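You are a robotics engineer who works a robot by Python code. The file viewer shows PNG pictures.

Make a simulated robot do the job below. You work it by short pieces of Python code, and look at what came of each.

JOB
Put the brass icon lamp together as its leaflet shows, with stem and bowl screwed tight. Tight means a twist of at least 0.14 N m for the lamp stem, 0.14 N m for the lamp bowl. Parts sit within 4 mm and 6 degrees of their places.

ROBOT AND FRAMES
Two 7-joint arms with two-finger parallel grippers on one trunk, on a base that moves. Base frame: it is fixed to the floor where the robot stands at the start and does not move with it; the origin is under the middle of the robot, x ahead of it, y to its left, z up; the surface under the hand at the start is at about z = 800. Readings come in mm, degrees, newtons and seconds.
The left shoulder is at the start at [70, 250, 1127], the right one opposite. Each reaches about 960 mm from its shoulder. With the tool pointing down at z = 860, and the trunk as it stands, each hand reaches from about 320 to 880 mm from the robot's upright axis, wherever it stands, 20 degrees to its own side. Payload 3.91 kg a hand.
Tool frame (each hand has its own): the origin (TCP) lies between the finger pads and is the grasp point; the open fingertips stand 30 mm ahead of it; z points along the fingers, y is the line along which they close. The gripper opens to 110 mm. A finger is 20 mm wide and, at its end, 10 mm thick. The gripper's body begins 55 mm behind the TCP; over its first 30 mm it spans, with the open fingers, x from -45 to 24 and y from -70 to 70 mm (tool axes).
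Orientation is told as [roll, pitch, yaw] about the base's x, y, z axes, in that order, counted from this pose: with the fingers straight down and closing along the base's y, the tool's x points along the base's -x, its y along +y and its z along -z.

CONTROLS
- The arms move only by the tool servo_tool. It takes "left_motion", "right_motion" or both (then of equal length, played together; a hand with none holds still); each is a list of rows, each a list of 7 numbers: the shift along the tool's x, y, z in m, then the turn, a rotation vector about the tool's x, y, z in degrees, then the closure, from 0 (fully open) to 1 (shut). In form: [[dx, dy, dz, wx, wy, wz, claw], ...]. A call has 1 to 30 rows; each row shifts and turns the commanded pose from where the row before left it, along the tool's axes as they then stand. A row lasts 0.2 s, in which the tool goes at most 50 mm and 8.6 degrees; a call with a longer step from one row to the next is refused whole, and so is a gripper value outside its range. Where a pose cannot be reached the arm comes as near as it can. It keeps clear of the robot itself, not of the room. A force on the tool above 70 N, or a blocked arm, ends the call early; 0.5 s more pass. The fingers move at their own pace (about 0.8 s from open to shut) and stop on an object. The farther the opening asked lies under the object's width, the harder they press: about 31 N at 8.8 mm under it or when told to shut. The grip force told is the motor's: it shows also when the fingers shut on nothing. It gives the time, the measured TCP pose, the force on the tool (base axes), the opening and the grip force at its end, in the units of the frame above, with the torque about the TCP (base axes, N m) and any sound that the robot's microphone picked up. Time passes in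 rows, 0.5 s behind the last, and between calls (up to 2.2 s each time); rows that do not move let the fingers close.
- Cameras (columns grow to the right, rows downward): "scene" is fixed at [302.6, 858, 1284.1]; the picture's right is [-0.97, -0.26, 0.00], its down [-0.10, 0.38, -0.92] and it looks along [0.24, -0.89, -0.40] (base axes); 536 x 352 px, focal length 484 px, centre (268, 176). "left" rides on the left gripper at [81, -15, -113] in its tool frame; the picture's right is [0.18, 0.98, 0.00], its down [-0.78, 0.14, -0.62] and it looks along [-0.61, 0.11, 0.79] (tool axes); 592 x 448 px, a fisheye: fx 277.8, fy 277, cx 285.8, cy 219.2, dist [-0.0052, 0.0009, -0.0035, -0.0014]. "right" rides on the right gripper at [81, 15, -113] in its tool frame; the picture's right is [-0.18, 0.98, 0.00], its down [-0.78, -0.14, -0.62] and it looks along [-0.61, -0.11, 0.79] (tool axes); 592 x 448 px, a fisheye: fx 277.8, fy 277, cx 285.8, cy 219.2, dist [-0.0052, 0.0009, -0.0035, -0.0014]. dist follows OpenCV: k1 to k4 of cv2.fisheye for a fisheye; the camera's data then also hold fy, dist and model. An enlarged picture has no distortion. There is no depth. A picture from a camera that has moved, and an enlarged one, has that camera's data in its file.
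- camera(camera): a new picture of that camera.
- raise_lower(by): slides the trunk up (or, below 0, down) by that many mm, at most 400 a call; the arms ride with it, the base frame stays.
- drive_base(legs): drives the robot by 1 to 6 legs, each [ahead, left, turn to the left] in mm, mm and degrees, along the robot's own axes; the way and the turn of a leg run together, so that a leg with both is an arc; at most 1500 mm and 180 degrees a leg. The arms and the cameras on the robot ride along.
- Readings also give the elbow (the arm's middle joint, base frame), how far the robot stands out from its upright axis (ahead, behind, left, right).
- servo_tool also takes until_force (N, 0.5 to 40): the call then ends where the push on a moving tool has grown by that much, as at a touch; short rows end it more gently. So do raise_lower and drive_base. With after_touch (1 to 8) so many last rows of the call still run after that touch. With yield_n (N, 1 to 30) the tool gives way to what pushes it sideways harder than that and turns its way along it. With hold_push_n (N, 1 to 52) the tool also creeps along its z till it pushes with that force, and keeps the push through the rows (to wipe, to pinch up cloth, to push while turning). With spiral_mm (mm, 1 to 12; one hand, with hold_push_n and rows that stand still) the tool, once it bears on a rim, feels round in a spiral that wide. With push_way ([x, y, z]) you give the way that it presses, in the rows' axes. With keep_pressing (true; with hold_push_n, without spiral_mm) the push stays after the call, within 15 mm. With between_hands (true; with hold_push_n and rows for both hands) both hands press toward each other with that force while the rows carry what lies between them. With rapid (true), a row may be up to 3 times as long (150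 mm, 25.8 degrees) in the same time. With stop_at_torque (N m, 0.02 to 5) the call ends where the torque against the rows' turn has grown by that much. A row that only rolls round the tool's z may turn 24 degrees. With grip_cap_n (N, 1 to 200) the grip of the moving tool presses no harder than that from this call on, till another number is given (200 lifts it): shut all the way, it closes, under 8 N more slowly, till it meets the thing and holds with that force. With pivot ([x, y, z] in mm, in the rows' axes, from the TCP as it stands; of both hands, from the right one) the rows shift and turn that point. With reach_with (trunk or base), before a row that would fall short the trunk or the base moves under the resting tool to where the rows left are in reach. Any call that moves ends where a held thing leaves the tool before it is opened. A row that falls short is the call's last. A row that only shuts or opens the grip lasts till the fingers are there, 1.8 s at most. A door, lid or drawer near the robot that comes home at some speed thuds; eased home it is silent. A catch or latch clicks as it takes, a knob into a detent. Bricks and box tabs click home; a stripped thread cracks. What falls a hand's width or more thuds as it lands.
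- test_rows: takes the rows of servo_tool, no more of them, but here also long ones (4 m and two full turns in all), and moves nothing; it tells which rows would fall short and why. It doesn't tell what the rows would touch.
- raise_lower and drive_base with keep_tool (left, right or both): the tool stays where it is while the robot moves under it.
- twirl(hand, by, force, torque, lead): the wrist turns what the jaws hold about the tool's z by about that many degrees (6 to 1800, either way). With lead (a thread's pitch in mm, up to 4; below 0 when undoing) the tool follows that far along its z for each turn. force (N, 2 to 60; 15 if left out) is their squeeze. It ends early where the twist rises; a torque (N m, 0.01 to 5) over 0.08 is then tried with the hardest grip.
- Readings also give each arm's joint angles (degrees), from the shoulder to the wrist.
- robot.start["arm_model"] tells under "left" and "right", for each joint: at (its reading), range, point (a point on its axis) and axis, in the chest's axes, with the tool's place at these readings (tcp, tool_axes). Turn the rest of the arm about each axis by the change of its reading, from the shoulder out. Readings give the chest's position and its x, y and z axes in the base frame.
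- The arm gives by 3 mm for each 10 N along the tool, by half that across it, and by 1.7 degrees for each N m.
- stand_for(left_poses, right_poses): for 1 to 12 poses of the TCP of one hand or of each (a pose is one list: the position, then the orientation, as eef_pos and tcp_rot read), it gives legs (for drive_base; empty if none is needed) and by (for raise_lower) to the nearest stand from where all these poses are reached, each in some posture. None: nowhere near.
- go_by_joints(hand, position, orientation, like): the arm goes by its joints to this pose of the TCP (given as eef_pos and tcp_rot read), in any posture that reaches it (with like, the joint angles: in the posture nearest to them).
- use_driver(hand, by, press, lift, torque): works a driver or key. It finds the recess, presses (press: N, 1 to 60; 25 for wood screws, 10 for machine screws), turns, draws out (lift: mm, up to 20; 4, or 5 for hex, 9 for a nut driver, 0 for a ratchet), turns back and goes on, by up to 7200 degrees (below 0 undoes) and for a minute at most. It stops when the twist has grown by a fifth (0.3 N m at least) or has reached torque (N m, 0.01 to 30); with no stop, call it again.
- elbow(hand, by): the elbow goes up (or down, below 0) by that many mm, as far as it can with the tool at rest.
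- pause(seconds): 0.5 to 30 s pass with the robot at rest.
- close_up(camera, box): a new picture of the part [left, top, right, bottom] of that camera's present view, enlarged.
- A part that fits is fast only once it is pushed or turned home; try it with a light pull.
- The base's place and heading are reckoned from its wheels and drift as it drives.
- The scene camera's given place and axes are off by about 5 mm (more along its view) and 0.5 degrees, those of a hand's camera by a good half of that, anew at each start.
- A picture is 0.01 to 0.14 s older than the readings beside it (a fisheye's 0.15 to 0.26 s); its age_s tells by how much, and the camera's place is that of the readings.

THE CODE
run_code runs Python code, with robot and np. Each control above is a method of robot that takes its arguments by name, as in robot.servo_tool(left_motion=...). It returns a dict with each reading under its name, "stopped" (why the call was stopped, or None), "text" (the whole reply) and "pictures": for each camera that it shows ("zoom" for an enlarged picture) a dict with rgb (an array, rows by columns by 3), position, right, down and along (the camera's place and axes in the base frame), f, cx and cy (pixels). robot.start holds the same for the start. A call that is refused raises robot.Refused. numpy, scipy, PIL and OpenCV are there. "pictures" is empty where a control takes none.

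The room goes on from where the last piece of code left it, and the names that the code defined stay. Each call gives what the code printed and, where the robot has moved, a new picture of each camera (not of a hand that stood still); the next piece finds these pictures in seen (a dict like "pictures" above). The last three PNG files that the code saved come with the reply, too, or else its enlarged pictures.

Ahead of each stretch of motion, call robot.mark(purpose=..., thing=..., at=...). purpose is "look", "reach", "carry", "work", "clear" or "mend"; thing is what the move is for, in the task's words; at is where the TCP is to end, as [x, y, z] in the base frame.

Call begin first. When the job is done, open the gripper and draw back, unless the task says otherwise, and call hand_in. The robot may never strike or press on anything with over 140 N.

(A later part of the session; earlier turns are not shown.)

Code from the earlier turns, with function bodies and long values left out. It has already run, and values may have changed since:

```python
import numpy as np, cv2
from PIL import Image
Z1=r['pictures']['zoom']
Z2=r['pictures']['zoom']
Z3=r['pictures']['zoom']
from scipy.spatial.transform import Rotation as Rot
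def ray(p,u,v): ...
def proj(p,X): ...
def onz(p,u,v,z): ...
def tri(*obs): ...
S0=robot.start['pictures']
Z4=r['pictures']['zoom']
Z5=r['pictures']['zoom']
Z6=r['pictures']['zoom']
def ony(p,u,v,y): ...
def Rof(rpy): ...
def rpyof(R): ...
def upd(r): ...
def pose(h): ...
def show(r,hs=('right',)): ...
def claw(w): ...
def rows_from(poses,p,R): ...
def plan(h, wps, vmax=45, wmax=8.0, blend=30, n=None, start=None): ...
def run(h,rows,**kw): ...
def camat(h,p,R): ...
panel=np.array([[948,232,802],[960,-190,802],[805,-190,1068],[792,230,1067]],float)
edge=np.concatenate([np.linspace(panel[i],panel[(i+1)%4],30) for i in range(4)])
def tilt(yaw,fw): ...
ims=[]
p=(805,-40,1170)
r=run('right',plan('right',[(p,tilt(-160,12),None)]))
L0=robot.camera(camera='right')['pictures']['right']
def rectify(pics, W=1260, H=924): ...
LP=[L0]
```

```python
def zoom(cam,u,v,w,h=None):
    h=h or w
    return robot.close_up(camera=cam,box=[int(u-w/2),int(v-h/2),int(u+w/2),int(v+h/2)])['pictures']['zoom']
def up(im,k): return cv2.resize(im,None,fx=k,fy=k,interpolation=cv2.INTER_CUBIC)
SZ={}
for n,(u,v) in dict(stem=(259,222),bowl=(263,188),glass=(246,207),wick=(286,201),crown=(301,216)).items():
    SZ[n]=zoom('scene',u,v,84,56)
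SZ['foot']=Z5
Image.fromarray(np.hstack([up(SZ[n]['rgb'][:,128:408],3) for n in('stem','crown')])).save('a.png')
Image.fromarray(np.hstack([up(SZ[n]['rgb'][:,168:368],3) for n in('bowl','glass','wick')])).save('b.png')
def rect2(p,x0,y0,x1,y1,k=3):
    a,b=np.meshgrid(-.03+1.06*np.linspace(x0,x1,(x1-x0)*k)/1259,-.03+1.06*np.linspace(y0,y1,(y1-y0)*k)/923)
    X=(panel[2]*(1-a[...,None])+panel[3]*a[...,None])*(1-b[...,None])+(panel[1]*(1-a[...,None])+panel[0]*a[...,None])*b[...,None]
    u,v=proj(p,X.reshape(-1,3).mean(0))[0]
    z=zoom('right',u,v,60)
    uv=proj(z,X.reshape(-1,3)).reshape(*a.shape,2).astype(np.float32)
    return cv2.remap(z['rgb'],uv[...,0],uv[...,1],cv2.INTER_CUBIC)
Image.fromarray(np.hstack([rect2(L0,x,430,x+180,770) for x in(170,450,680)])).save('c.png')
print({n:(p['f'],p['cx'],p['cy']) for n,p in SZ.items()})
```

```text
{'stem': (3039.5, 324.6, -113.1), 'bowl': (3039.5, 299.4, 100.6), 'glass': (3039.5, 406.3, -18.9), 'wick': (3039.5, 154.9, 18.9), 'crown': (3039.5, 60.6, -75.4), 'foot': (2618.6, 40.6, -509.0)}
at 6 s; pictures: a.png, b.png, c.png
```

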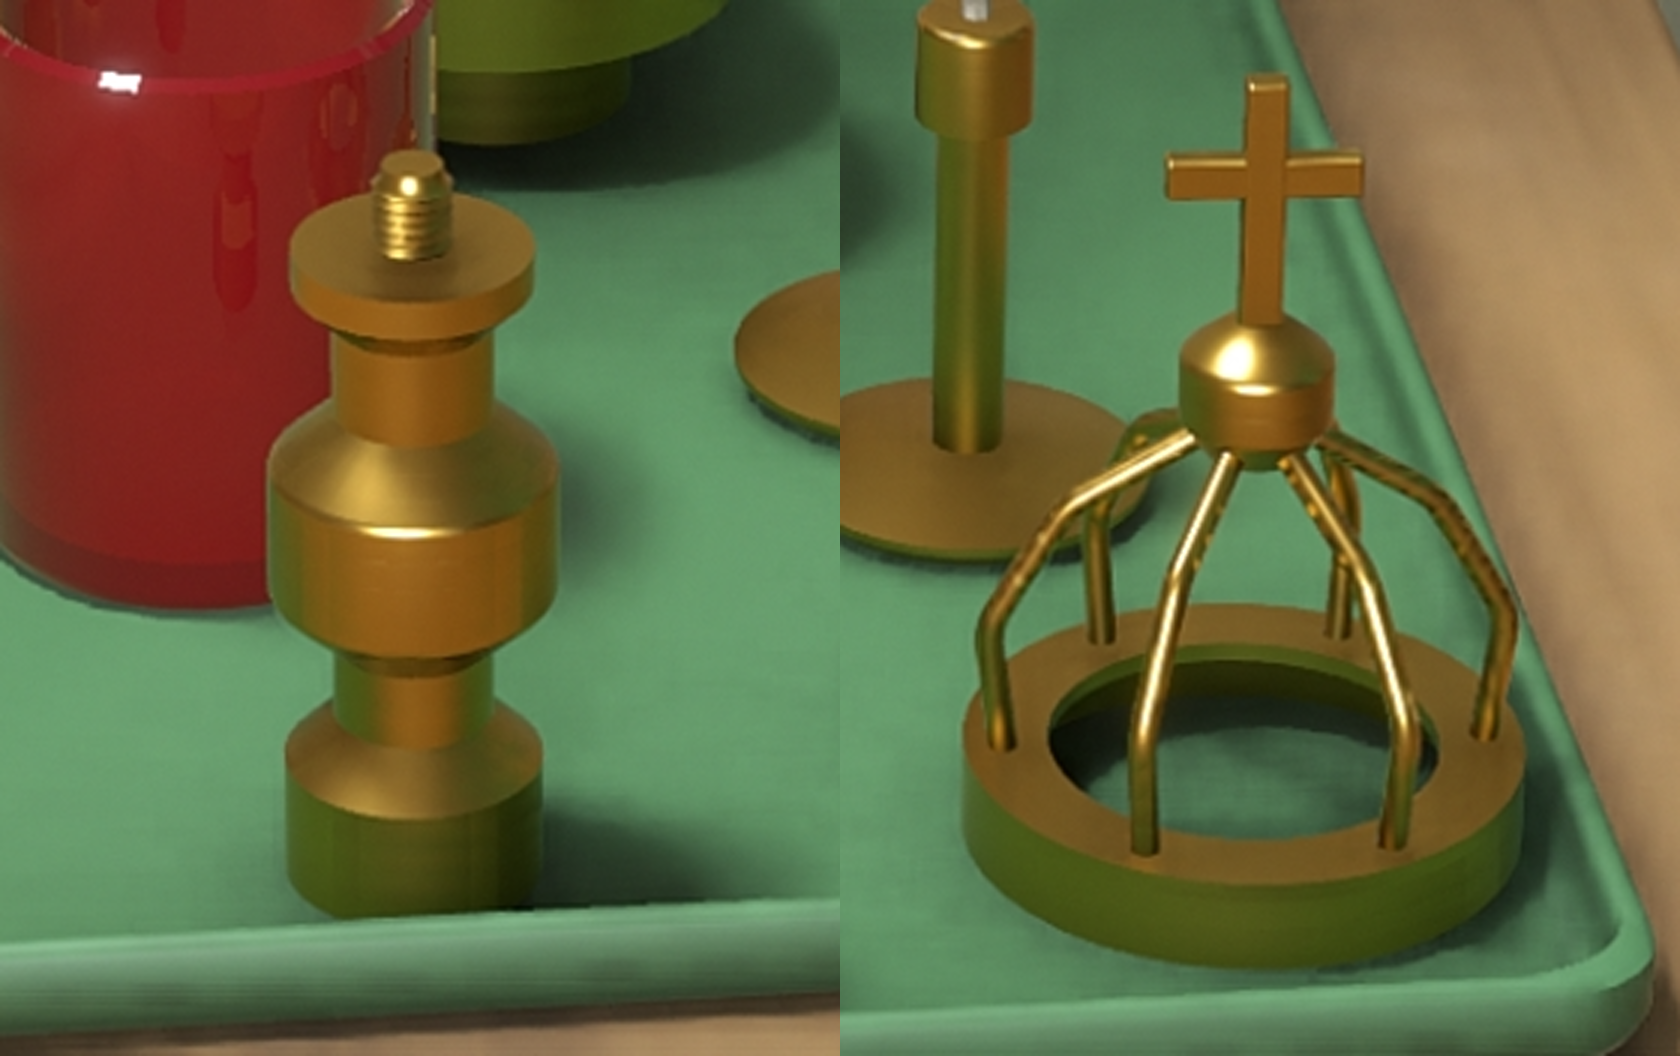

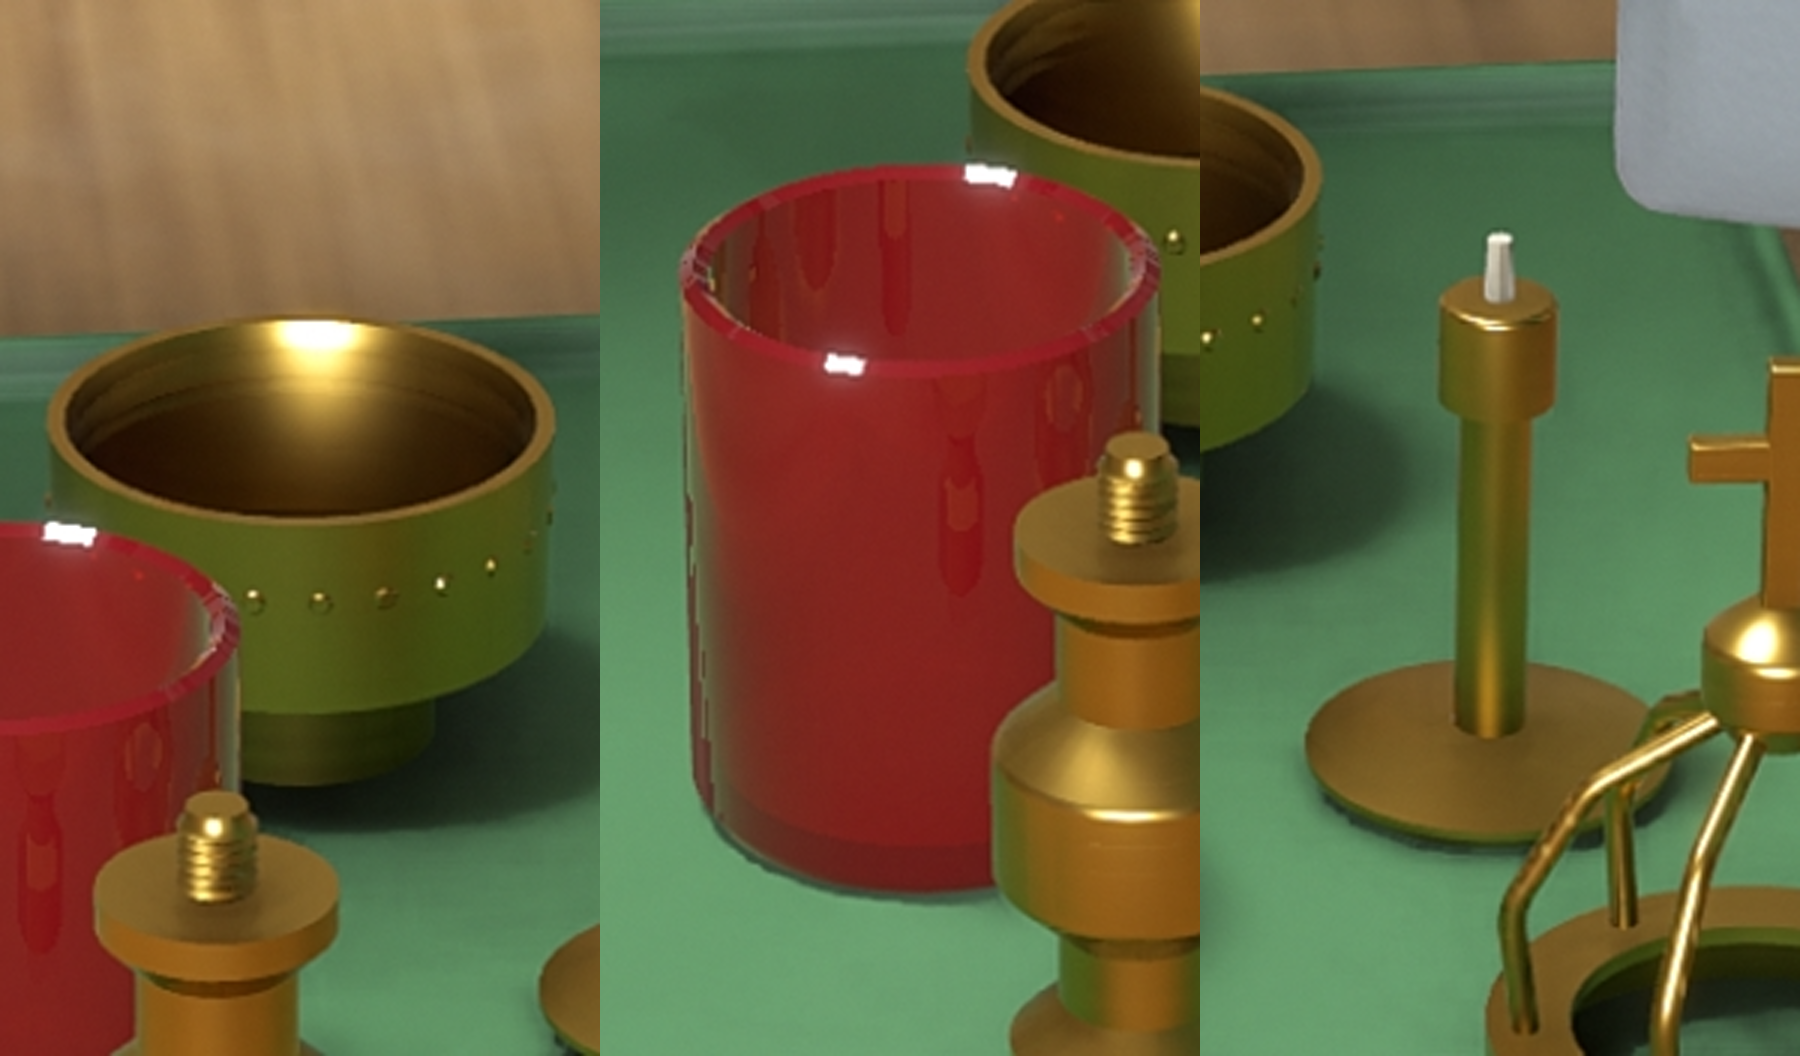

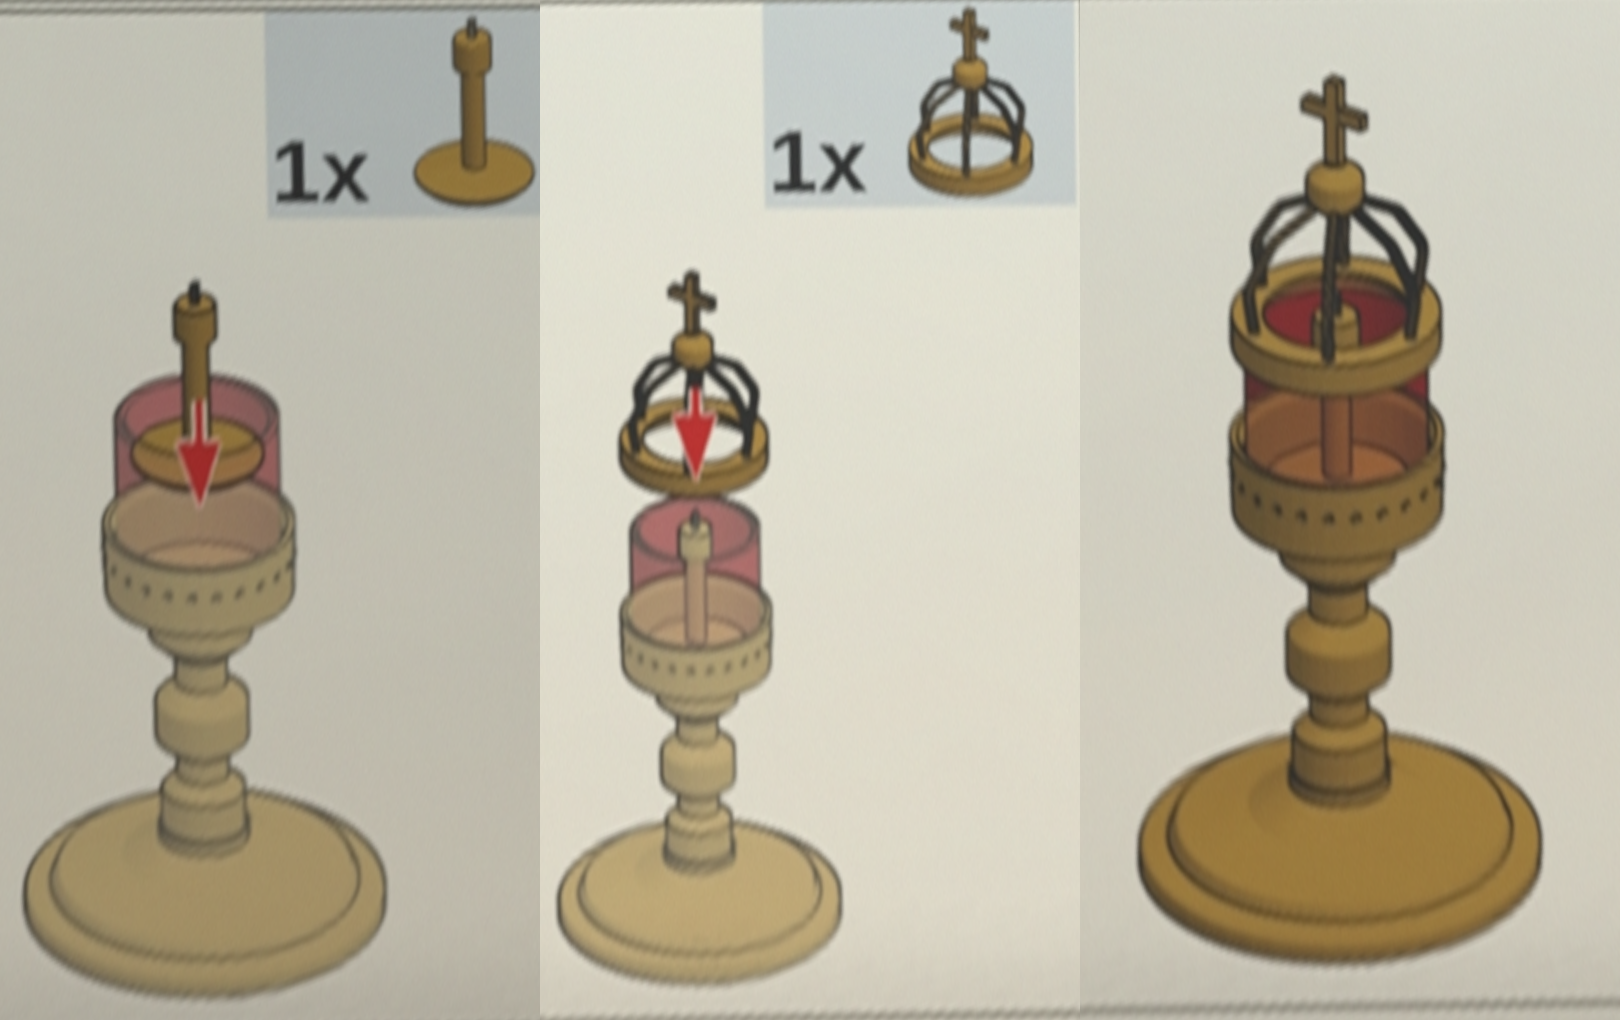

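```python
def lvl(p,xy,u,v,w=0):
    o,d=ray(p,u,v);t=((np.array(xy)-o[:2])@d[:2])/(d[:2]@d[:2]);X=o+t*d
    return round(float(X[2]),1),round(float(w*((X-o)@p['along'])/p['f']),1)
XY=dict(stem=(528.3,89.8),wick=(503,-23.5),crown=(459.5,39),bowl=(567,-79),glass=(570.8,26.5),foot=(398.4,251))
def L(n,x0,u0,pts):
    print(n,{k:lvl(SZ[n],XY[n],u0+(x-x0)/3,y/3,w/3) for k,(x,y,w) in pts.items()})
L('stem',0,128,dict(stud=(412,163,80),disk=(412,247,245),diskb=(412,283,245),knobt=(414,462,292),knobb=(414,587,290),bt=(414,757,257),bb=(414,865,255)))
L('crown',840,128,dict(top=(1267,80,42),bar=(1264,175,199),ballt=(1260,322,42),ballc=(1257,358,156),ballb=(1257,412,156),ringt=(1244,743,563),ringb=(1243,826,560),hole=(1244,743,392)))
L('bowl',0,168,dict(rim=(301,420,507),inner=(301,420,470),wallb=(300,610,500),bot=(298,728,272)))
L('glass',600,168,dict(rim=(920,271,482),inner=(920,271,425),bot=(922,783,466)))
L('wick',1200,168,dict(tip=(1499,237,25),headt=(1499,301,118),headb=(1497,397,118),rod=(1493,560,73),disk=(1490,745,368),bot=(1490,758,368)))
print({k:lvl(Z5,XY['foot'],*v) for k,v in dict(stud=(274,65,28),collar=(273,97,100),collarb=(273,108,100),cone=(271,150,322),step=(271,166,337),rimt=(271,175,392),bot=(271,197,390)).items()})
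```

```text
stem {'stud': (882.5, 7.8), 'disk': (873.3, 24.1), 'diskb': (869.3, 24.2), 'knobt': (849.3, 29.1), 'knobb': (835.1, 29.0), 'bt': (815.5, 26.0), 'bb': (802.9, 25.9)}
crown {'top': (889.0, 4.2), 'bar': (878.4, 20.2), 'ballt': (861.7, 4.3), 'ballc': (857.6, 16.0), 'ballb': (851.4, 16.0), 'ringt': (812.6, 58.7), 'ringb': (802.6, 58.6), 'hole': (812.6, 40.9)}
bowl {'rim': (845.9, 59.4), 'inner': (845.9, 55.0), 'wallb': (821.3, 59.1), 'bot': (805.8, 32.3)}
glass {'rim': (866.9, 51.1), 'inner': (866.9, 45.1), 'bot': (805.3, 50.7)}
wick {'tip': (870.1, 2.7), 'headt': (862.4, 12.9), 'headb': (850.8, 13.0), 'rod': (830.8, 8.1), 'disk': (807.7, 41.1), 'bot': (806.1, 41.1)}
{'stud': (842.6, 7.9), 'collar': (831.7, 28.3), 'collarb': (827.9, 28.3), 'cone': (813.3, 92.0), 'step': (807.7, 96.5), 'rimt': (804.6, 112.5), 'bot': (796.8, 112.4)}
at 6 s; pictures: none, as the robot has not moved
```

```python
G=robot.close_up(camera='scene',box=[200,0,440,200])['pictures']['zoom']
im=up(G['rgb'],3)
p,R=pose('left')
for z in range(-180,31,30):
    for x in (-60,-30,0,30,60,90):
        u,v=proj(G,p+R@[x,0,z])[0]*3
        cv2.circle(im,(int(u),int(v)),3,(255,0,0),-1)
        if x==-60: cv2.putText(im,str(z),(int(u)-60,int(v)),0,.6,(255,0,0),2)
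for x in(-10,10):
    u,v=proj(G,p+R@[x,65,30])[0]*3;cv2.circle(im,(int(u),int(v)),3,(255,255,0),-1)
    u,v=proj(G,p+R@[x,-55,30])[0]*3;cv2.circle(im,(int(u),int(v)),3,(255,255,0),-1)
Image.fromarray(im[:,400:1300]).save('a.png')
F1=robot.close_up(camera='right',box=[100,130,480,330])['pictures']['zoom']
im=up(F1['rgb'],2);p,R=pose('right')
for y in(-55,55):
    for x in(-10,10):
        for z in(30,15,0,-15,-30):
            u,v=proj(F1,p+R@[x,y,z])[0]*2;cv2.circle(im,(int(u),int(v)),2,(255,0,0),-1)
Image.fromarray(im).save('b.png')
```

```text
at 6 s; pictures: a.png, b.png
```

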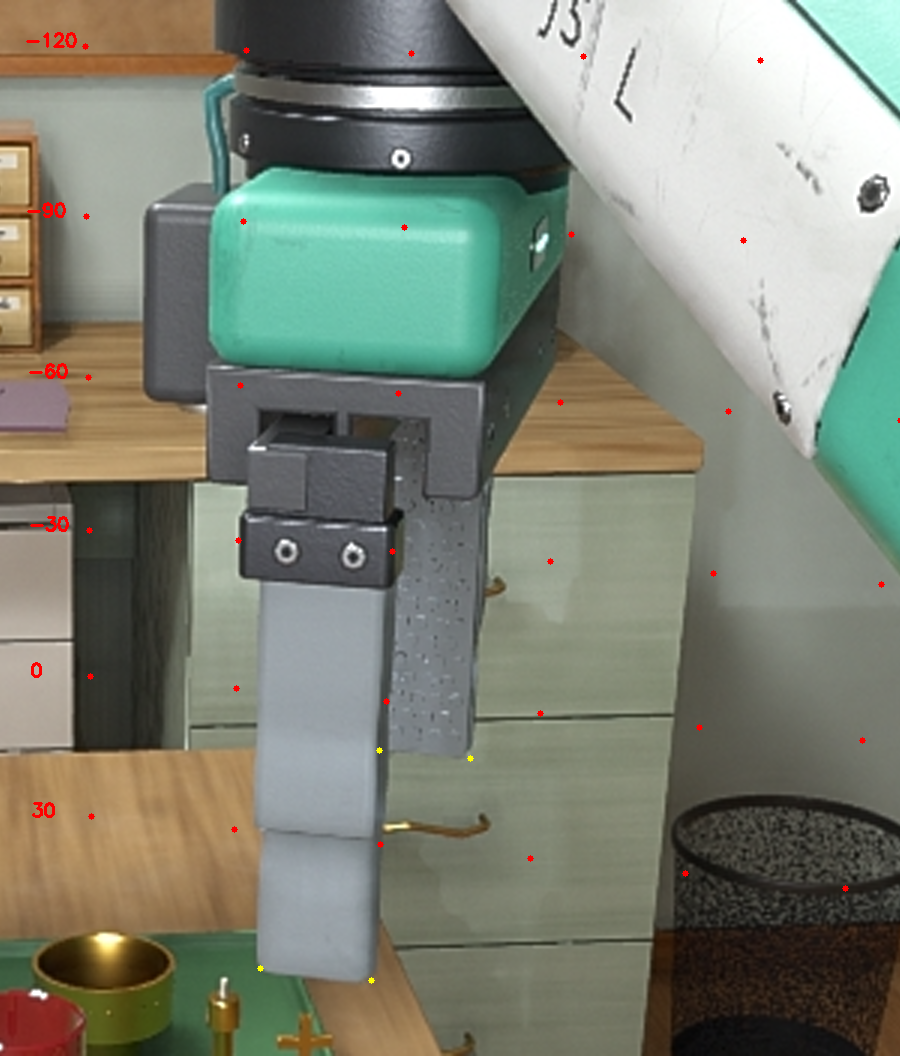

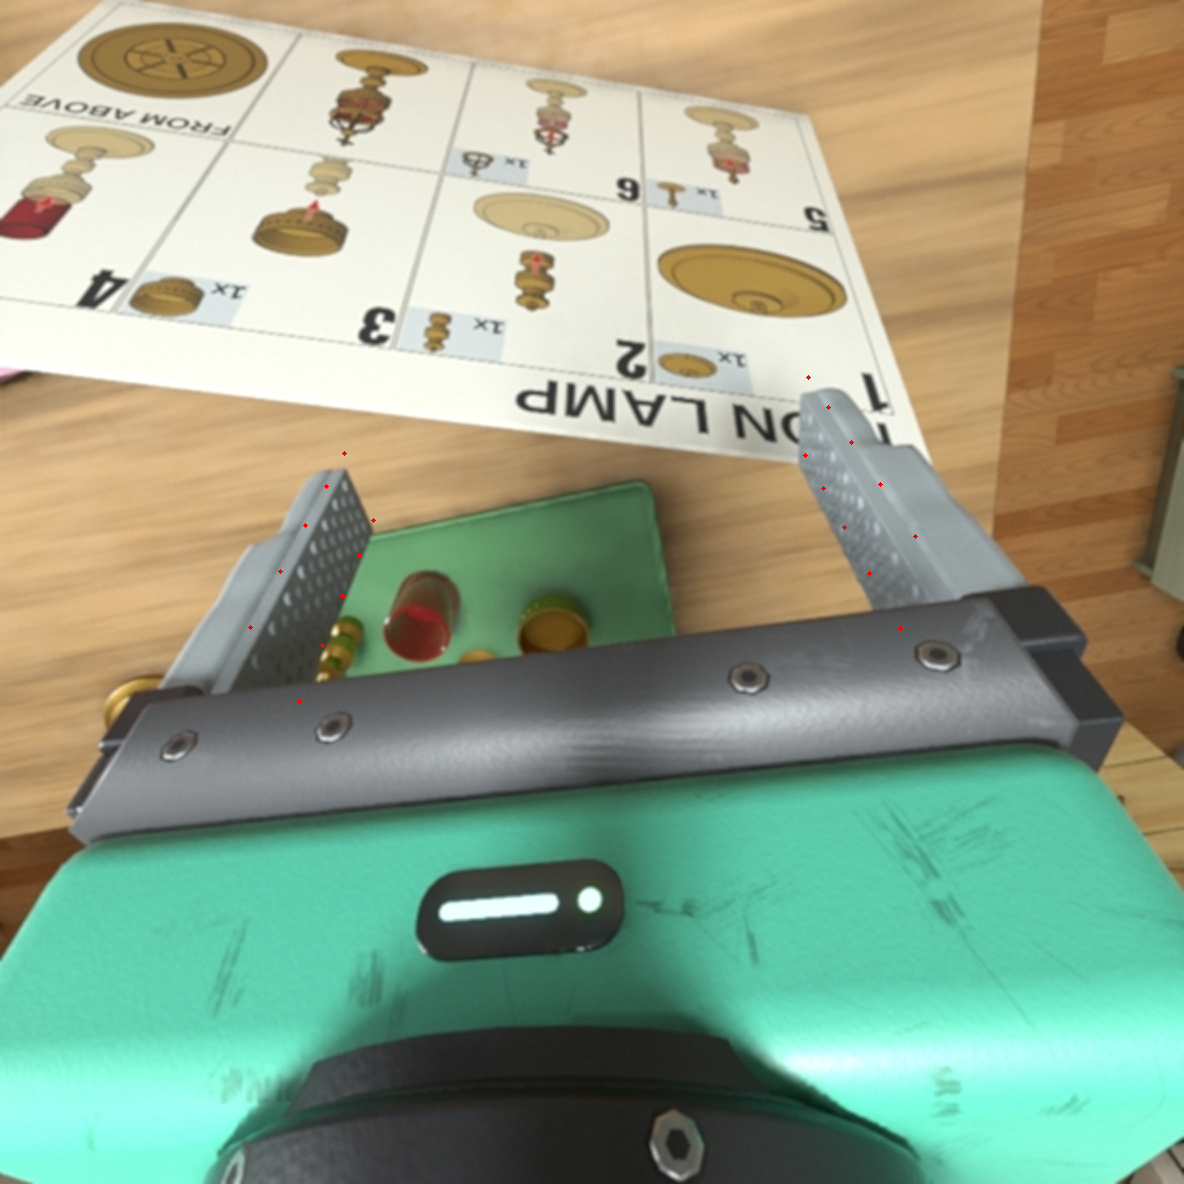

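```python
POS={}
def tag(p,h):
    p['hand']=h; p['tp'],p['tR']=pose(h) if h!='scene' else (np.zeros(3),np.eye(3)); return p
def tag0(p,h):
    p['hand']=h
    p['tp'],p['tR']=(np.array(robot.start[h+'_eef_pos'],float),Rof(robot.start[h+'_tcp_rot'])) if h!='scene' else (np.zeros(3),np.eye(3));return p
for p in (Z1,Z3,Z5,G,*SZ.values()):tag0(p,'scene')
tag0(Z2,'right');tag0(Z4,'left');tag0(Z6,'left');tag(F1,'right')
def zoom(cam,u,v,w,h=None):
    h=h or (w if cam!='scene' else round(w*352/536))
    W,H=(536,352) if cam=='scene' else (592,448)
    l=int(np.clip(u-w/2,0,W-w));t=int(np.clip(v-h/2,0,H-h))
    return tag(robot.close_up(camera=cam,box=[l,t,l+w,t+h])['pictures']['zoom'],cam)
def zat(cam,X,w):
    c=S0['scene'] if cam=='scene' else camat(cam,*pose(cam))
    u,v=proj(c,X)[0];return zoom(cam,u,v,w)
rows=plan('right',[((625,40,1135),tilt(-128,4),claw(80)),((528.3,89.8,1000),Rof([0,0,-100]),claw(48)),((528.3,89.8,930),None,None)],blend=50)
print(len(rows),robot.test_rows(right_motion=rows)['text'])
robot.mark(purpose='reach',thing='lamp stem',at=[528,90,856])
r=run('right',rows);show(r)
A1=zat('right',(528.3,89.8,860),100)
A2=zat('right',(525,0,860),220)
Image.fromarray(up(A1['rgb'],2)).save('a.png');Image.fromarray(up(A2['rgb'],2)).save('b.png')
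```

```text
13 every row is in reach
t 9.5 stopped: None
right {'eef_pos': [529.6, 94.8, 930.8], 'tcp_rot': [-0.1, 0.2, -100.2], 'contact_force': [0.3, -0.1, -0.5], 'wrist_torque': [-0.01, 0.04, 0.0], 'gripper_width': 47.9, 'grip_force': 0.0, 'joint angles': [94.2, 6.2, -95.5, 90.8, -85.9, 84.6, 4.4], 'elbow': [470.4, -274.2, 1153.0]}
  > right joints allow a turn about the tool's z of: [170.0, -170.0]
at 10 s; pictures: scene, right, a.png, b.png
```

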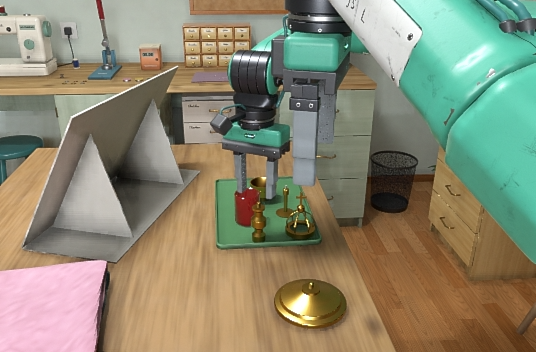

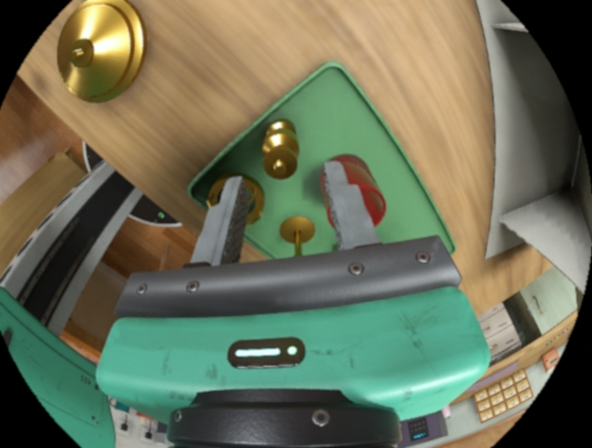

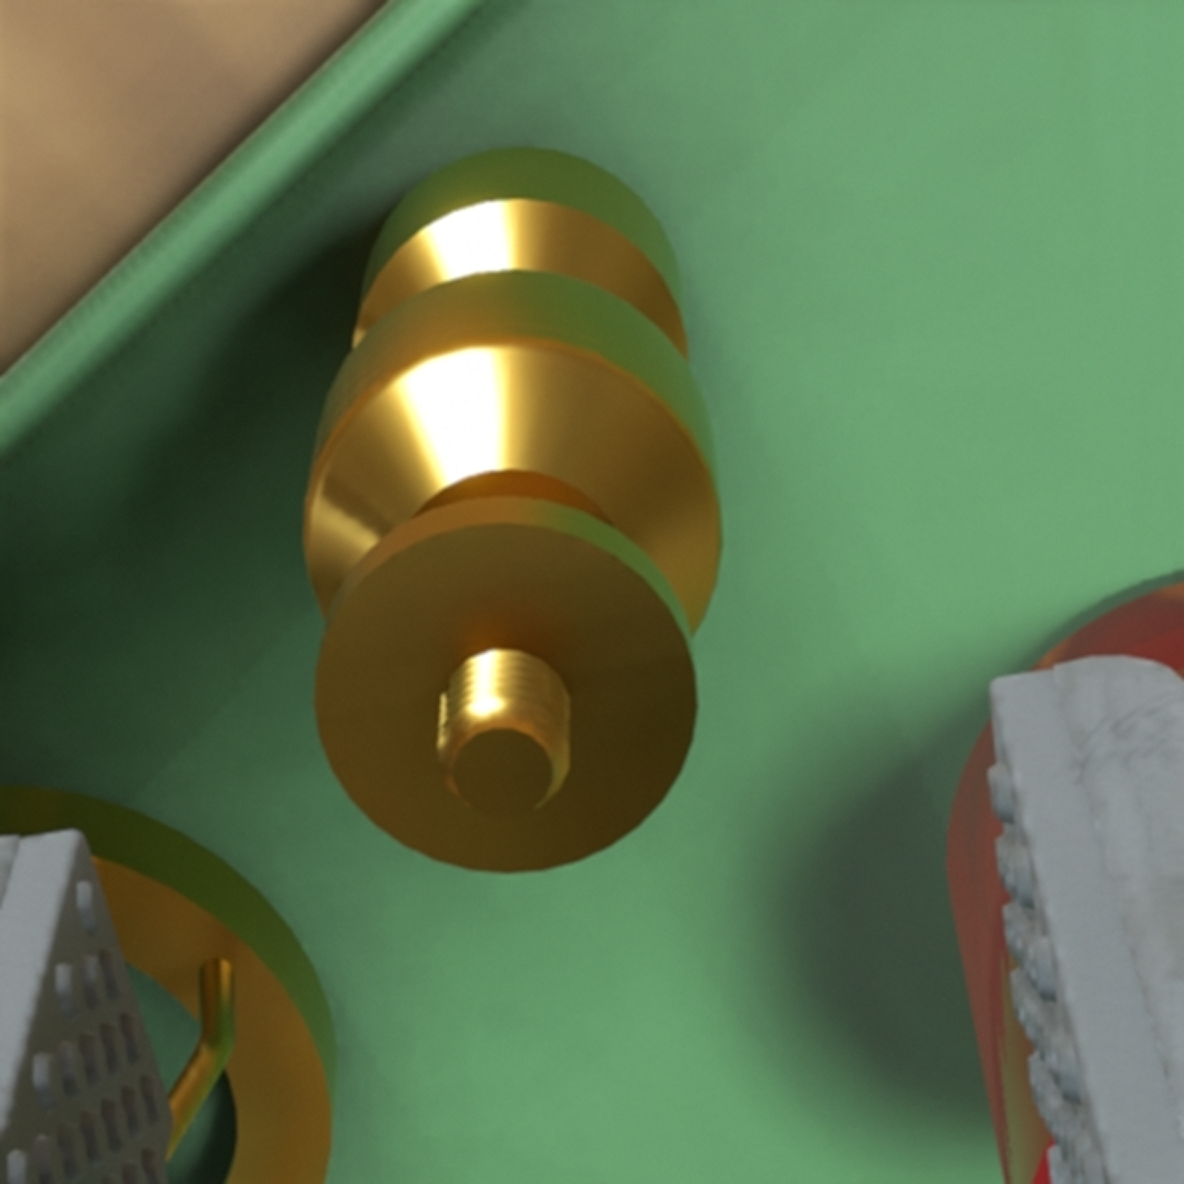

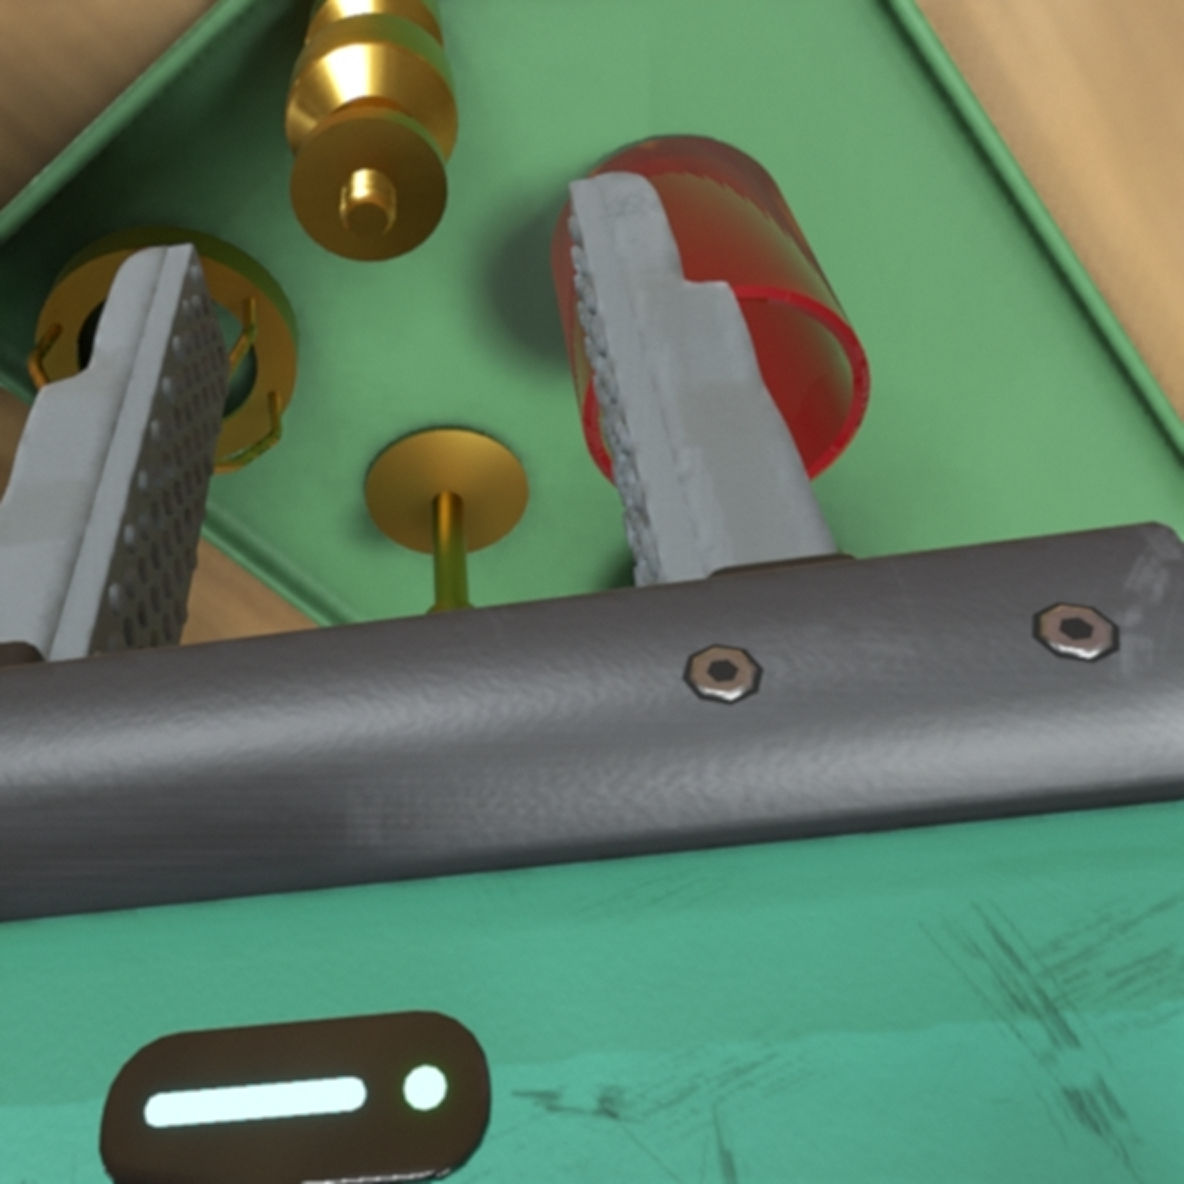

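```python
def apply(rows,p,R):
    p=np.array(p,float)
    for w in rows:
        p=p+R@np.array(w[:3])*1000;R=R@Rot.from_rotvec(w[3:6],degrees=True).as_matrix()
    return p,R
q,Q=apply(rows,(805,-40,1170),tilt(-160,12));print(q,rpyof(Q))
r=robot.camera(camera='right');print(r['text']);print(r.keys())
for p in (Z2,F1,A1): print(p['tR'].T@(p['position']-p['tp']),p['tR'].T@p['along'],p['tR'].T@p['right'])
A3=zat('right',(398.4,251,835),100)
A4=zat('scene',(529,95,925),150)
A5=zat('left',(529,95,900),100)
print(A5['position'],Z4['position'],pose('left')[0])
Image.fromarray(up(A3['rgb'],2)).save('a.png');Image.fromarray(up(A4['rgb'],3)).save('b.png');Image.fromarray(up(A5['rgb'],2)).save('c.png')
```

```text
[530.72  93.19 929.23] [  -0.15    0.19 -100.04]
taken
dict_keys(['stopped', 'text', 'taken', 'pictures'])
[  81.09   13.5  -112.44] [-0.61 -0.11  0.79] [-0.18  0.98 -0.  ]
[  79.81   13.95 -113.34] [-0.6  -0.11  0.79] [-0.18  0.98  0.  ]
[  81.09   15.16 -111.94] [-0.61 -0.11  0.79] [-0.18  0.98  0.  ]
[ 298.   372.1 1239.2] [ 298.1  371.7 1239.2] [ 378.1  387.2 1126.1]
at 10 s; pictures: a.png, b.png, c.png
```

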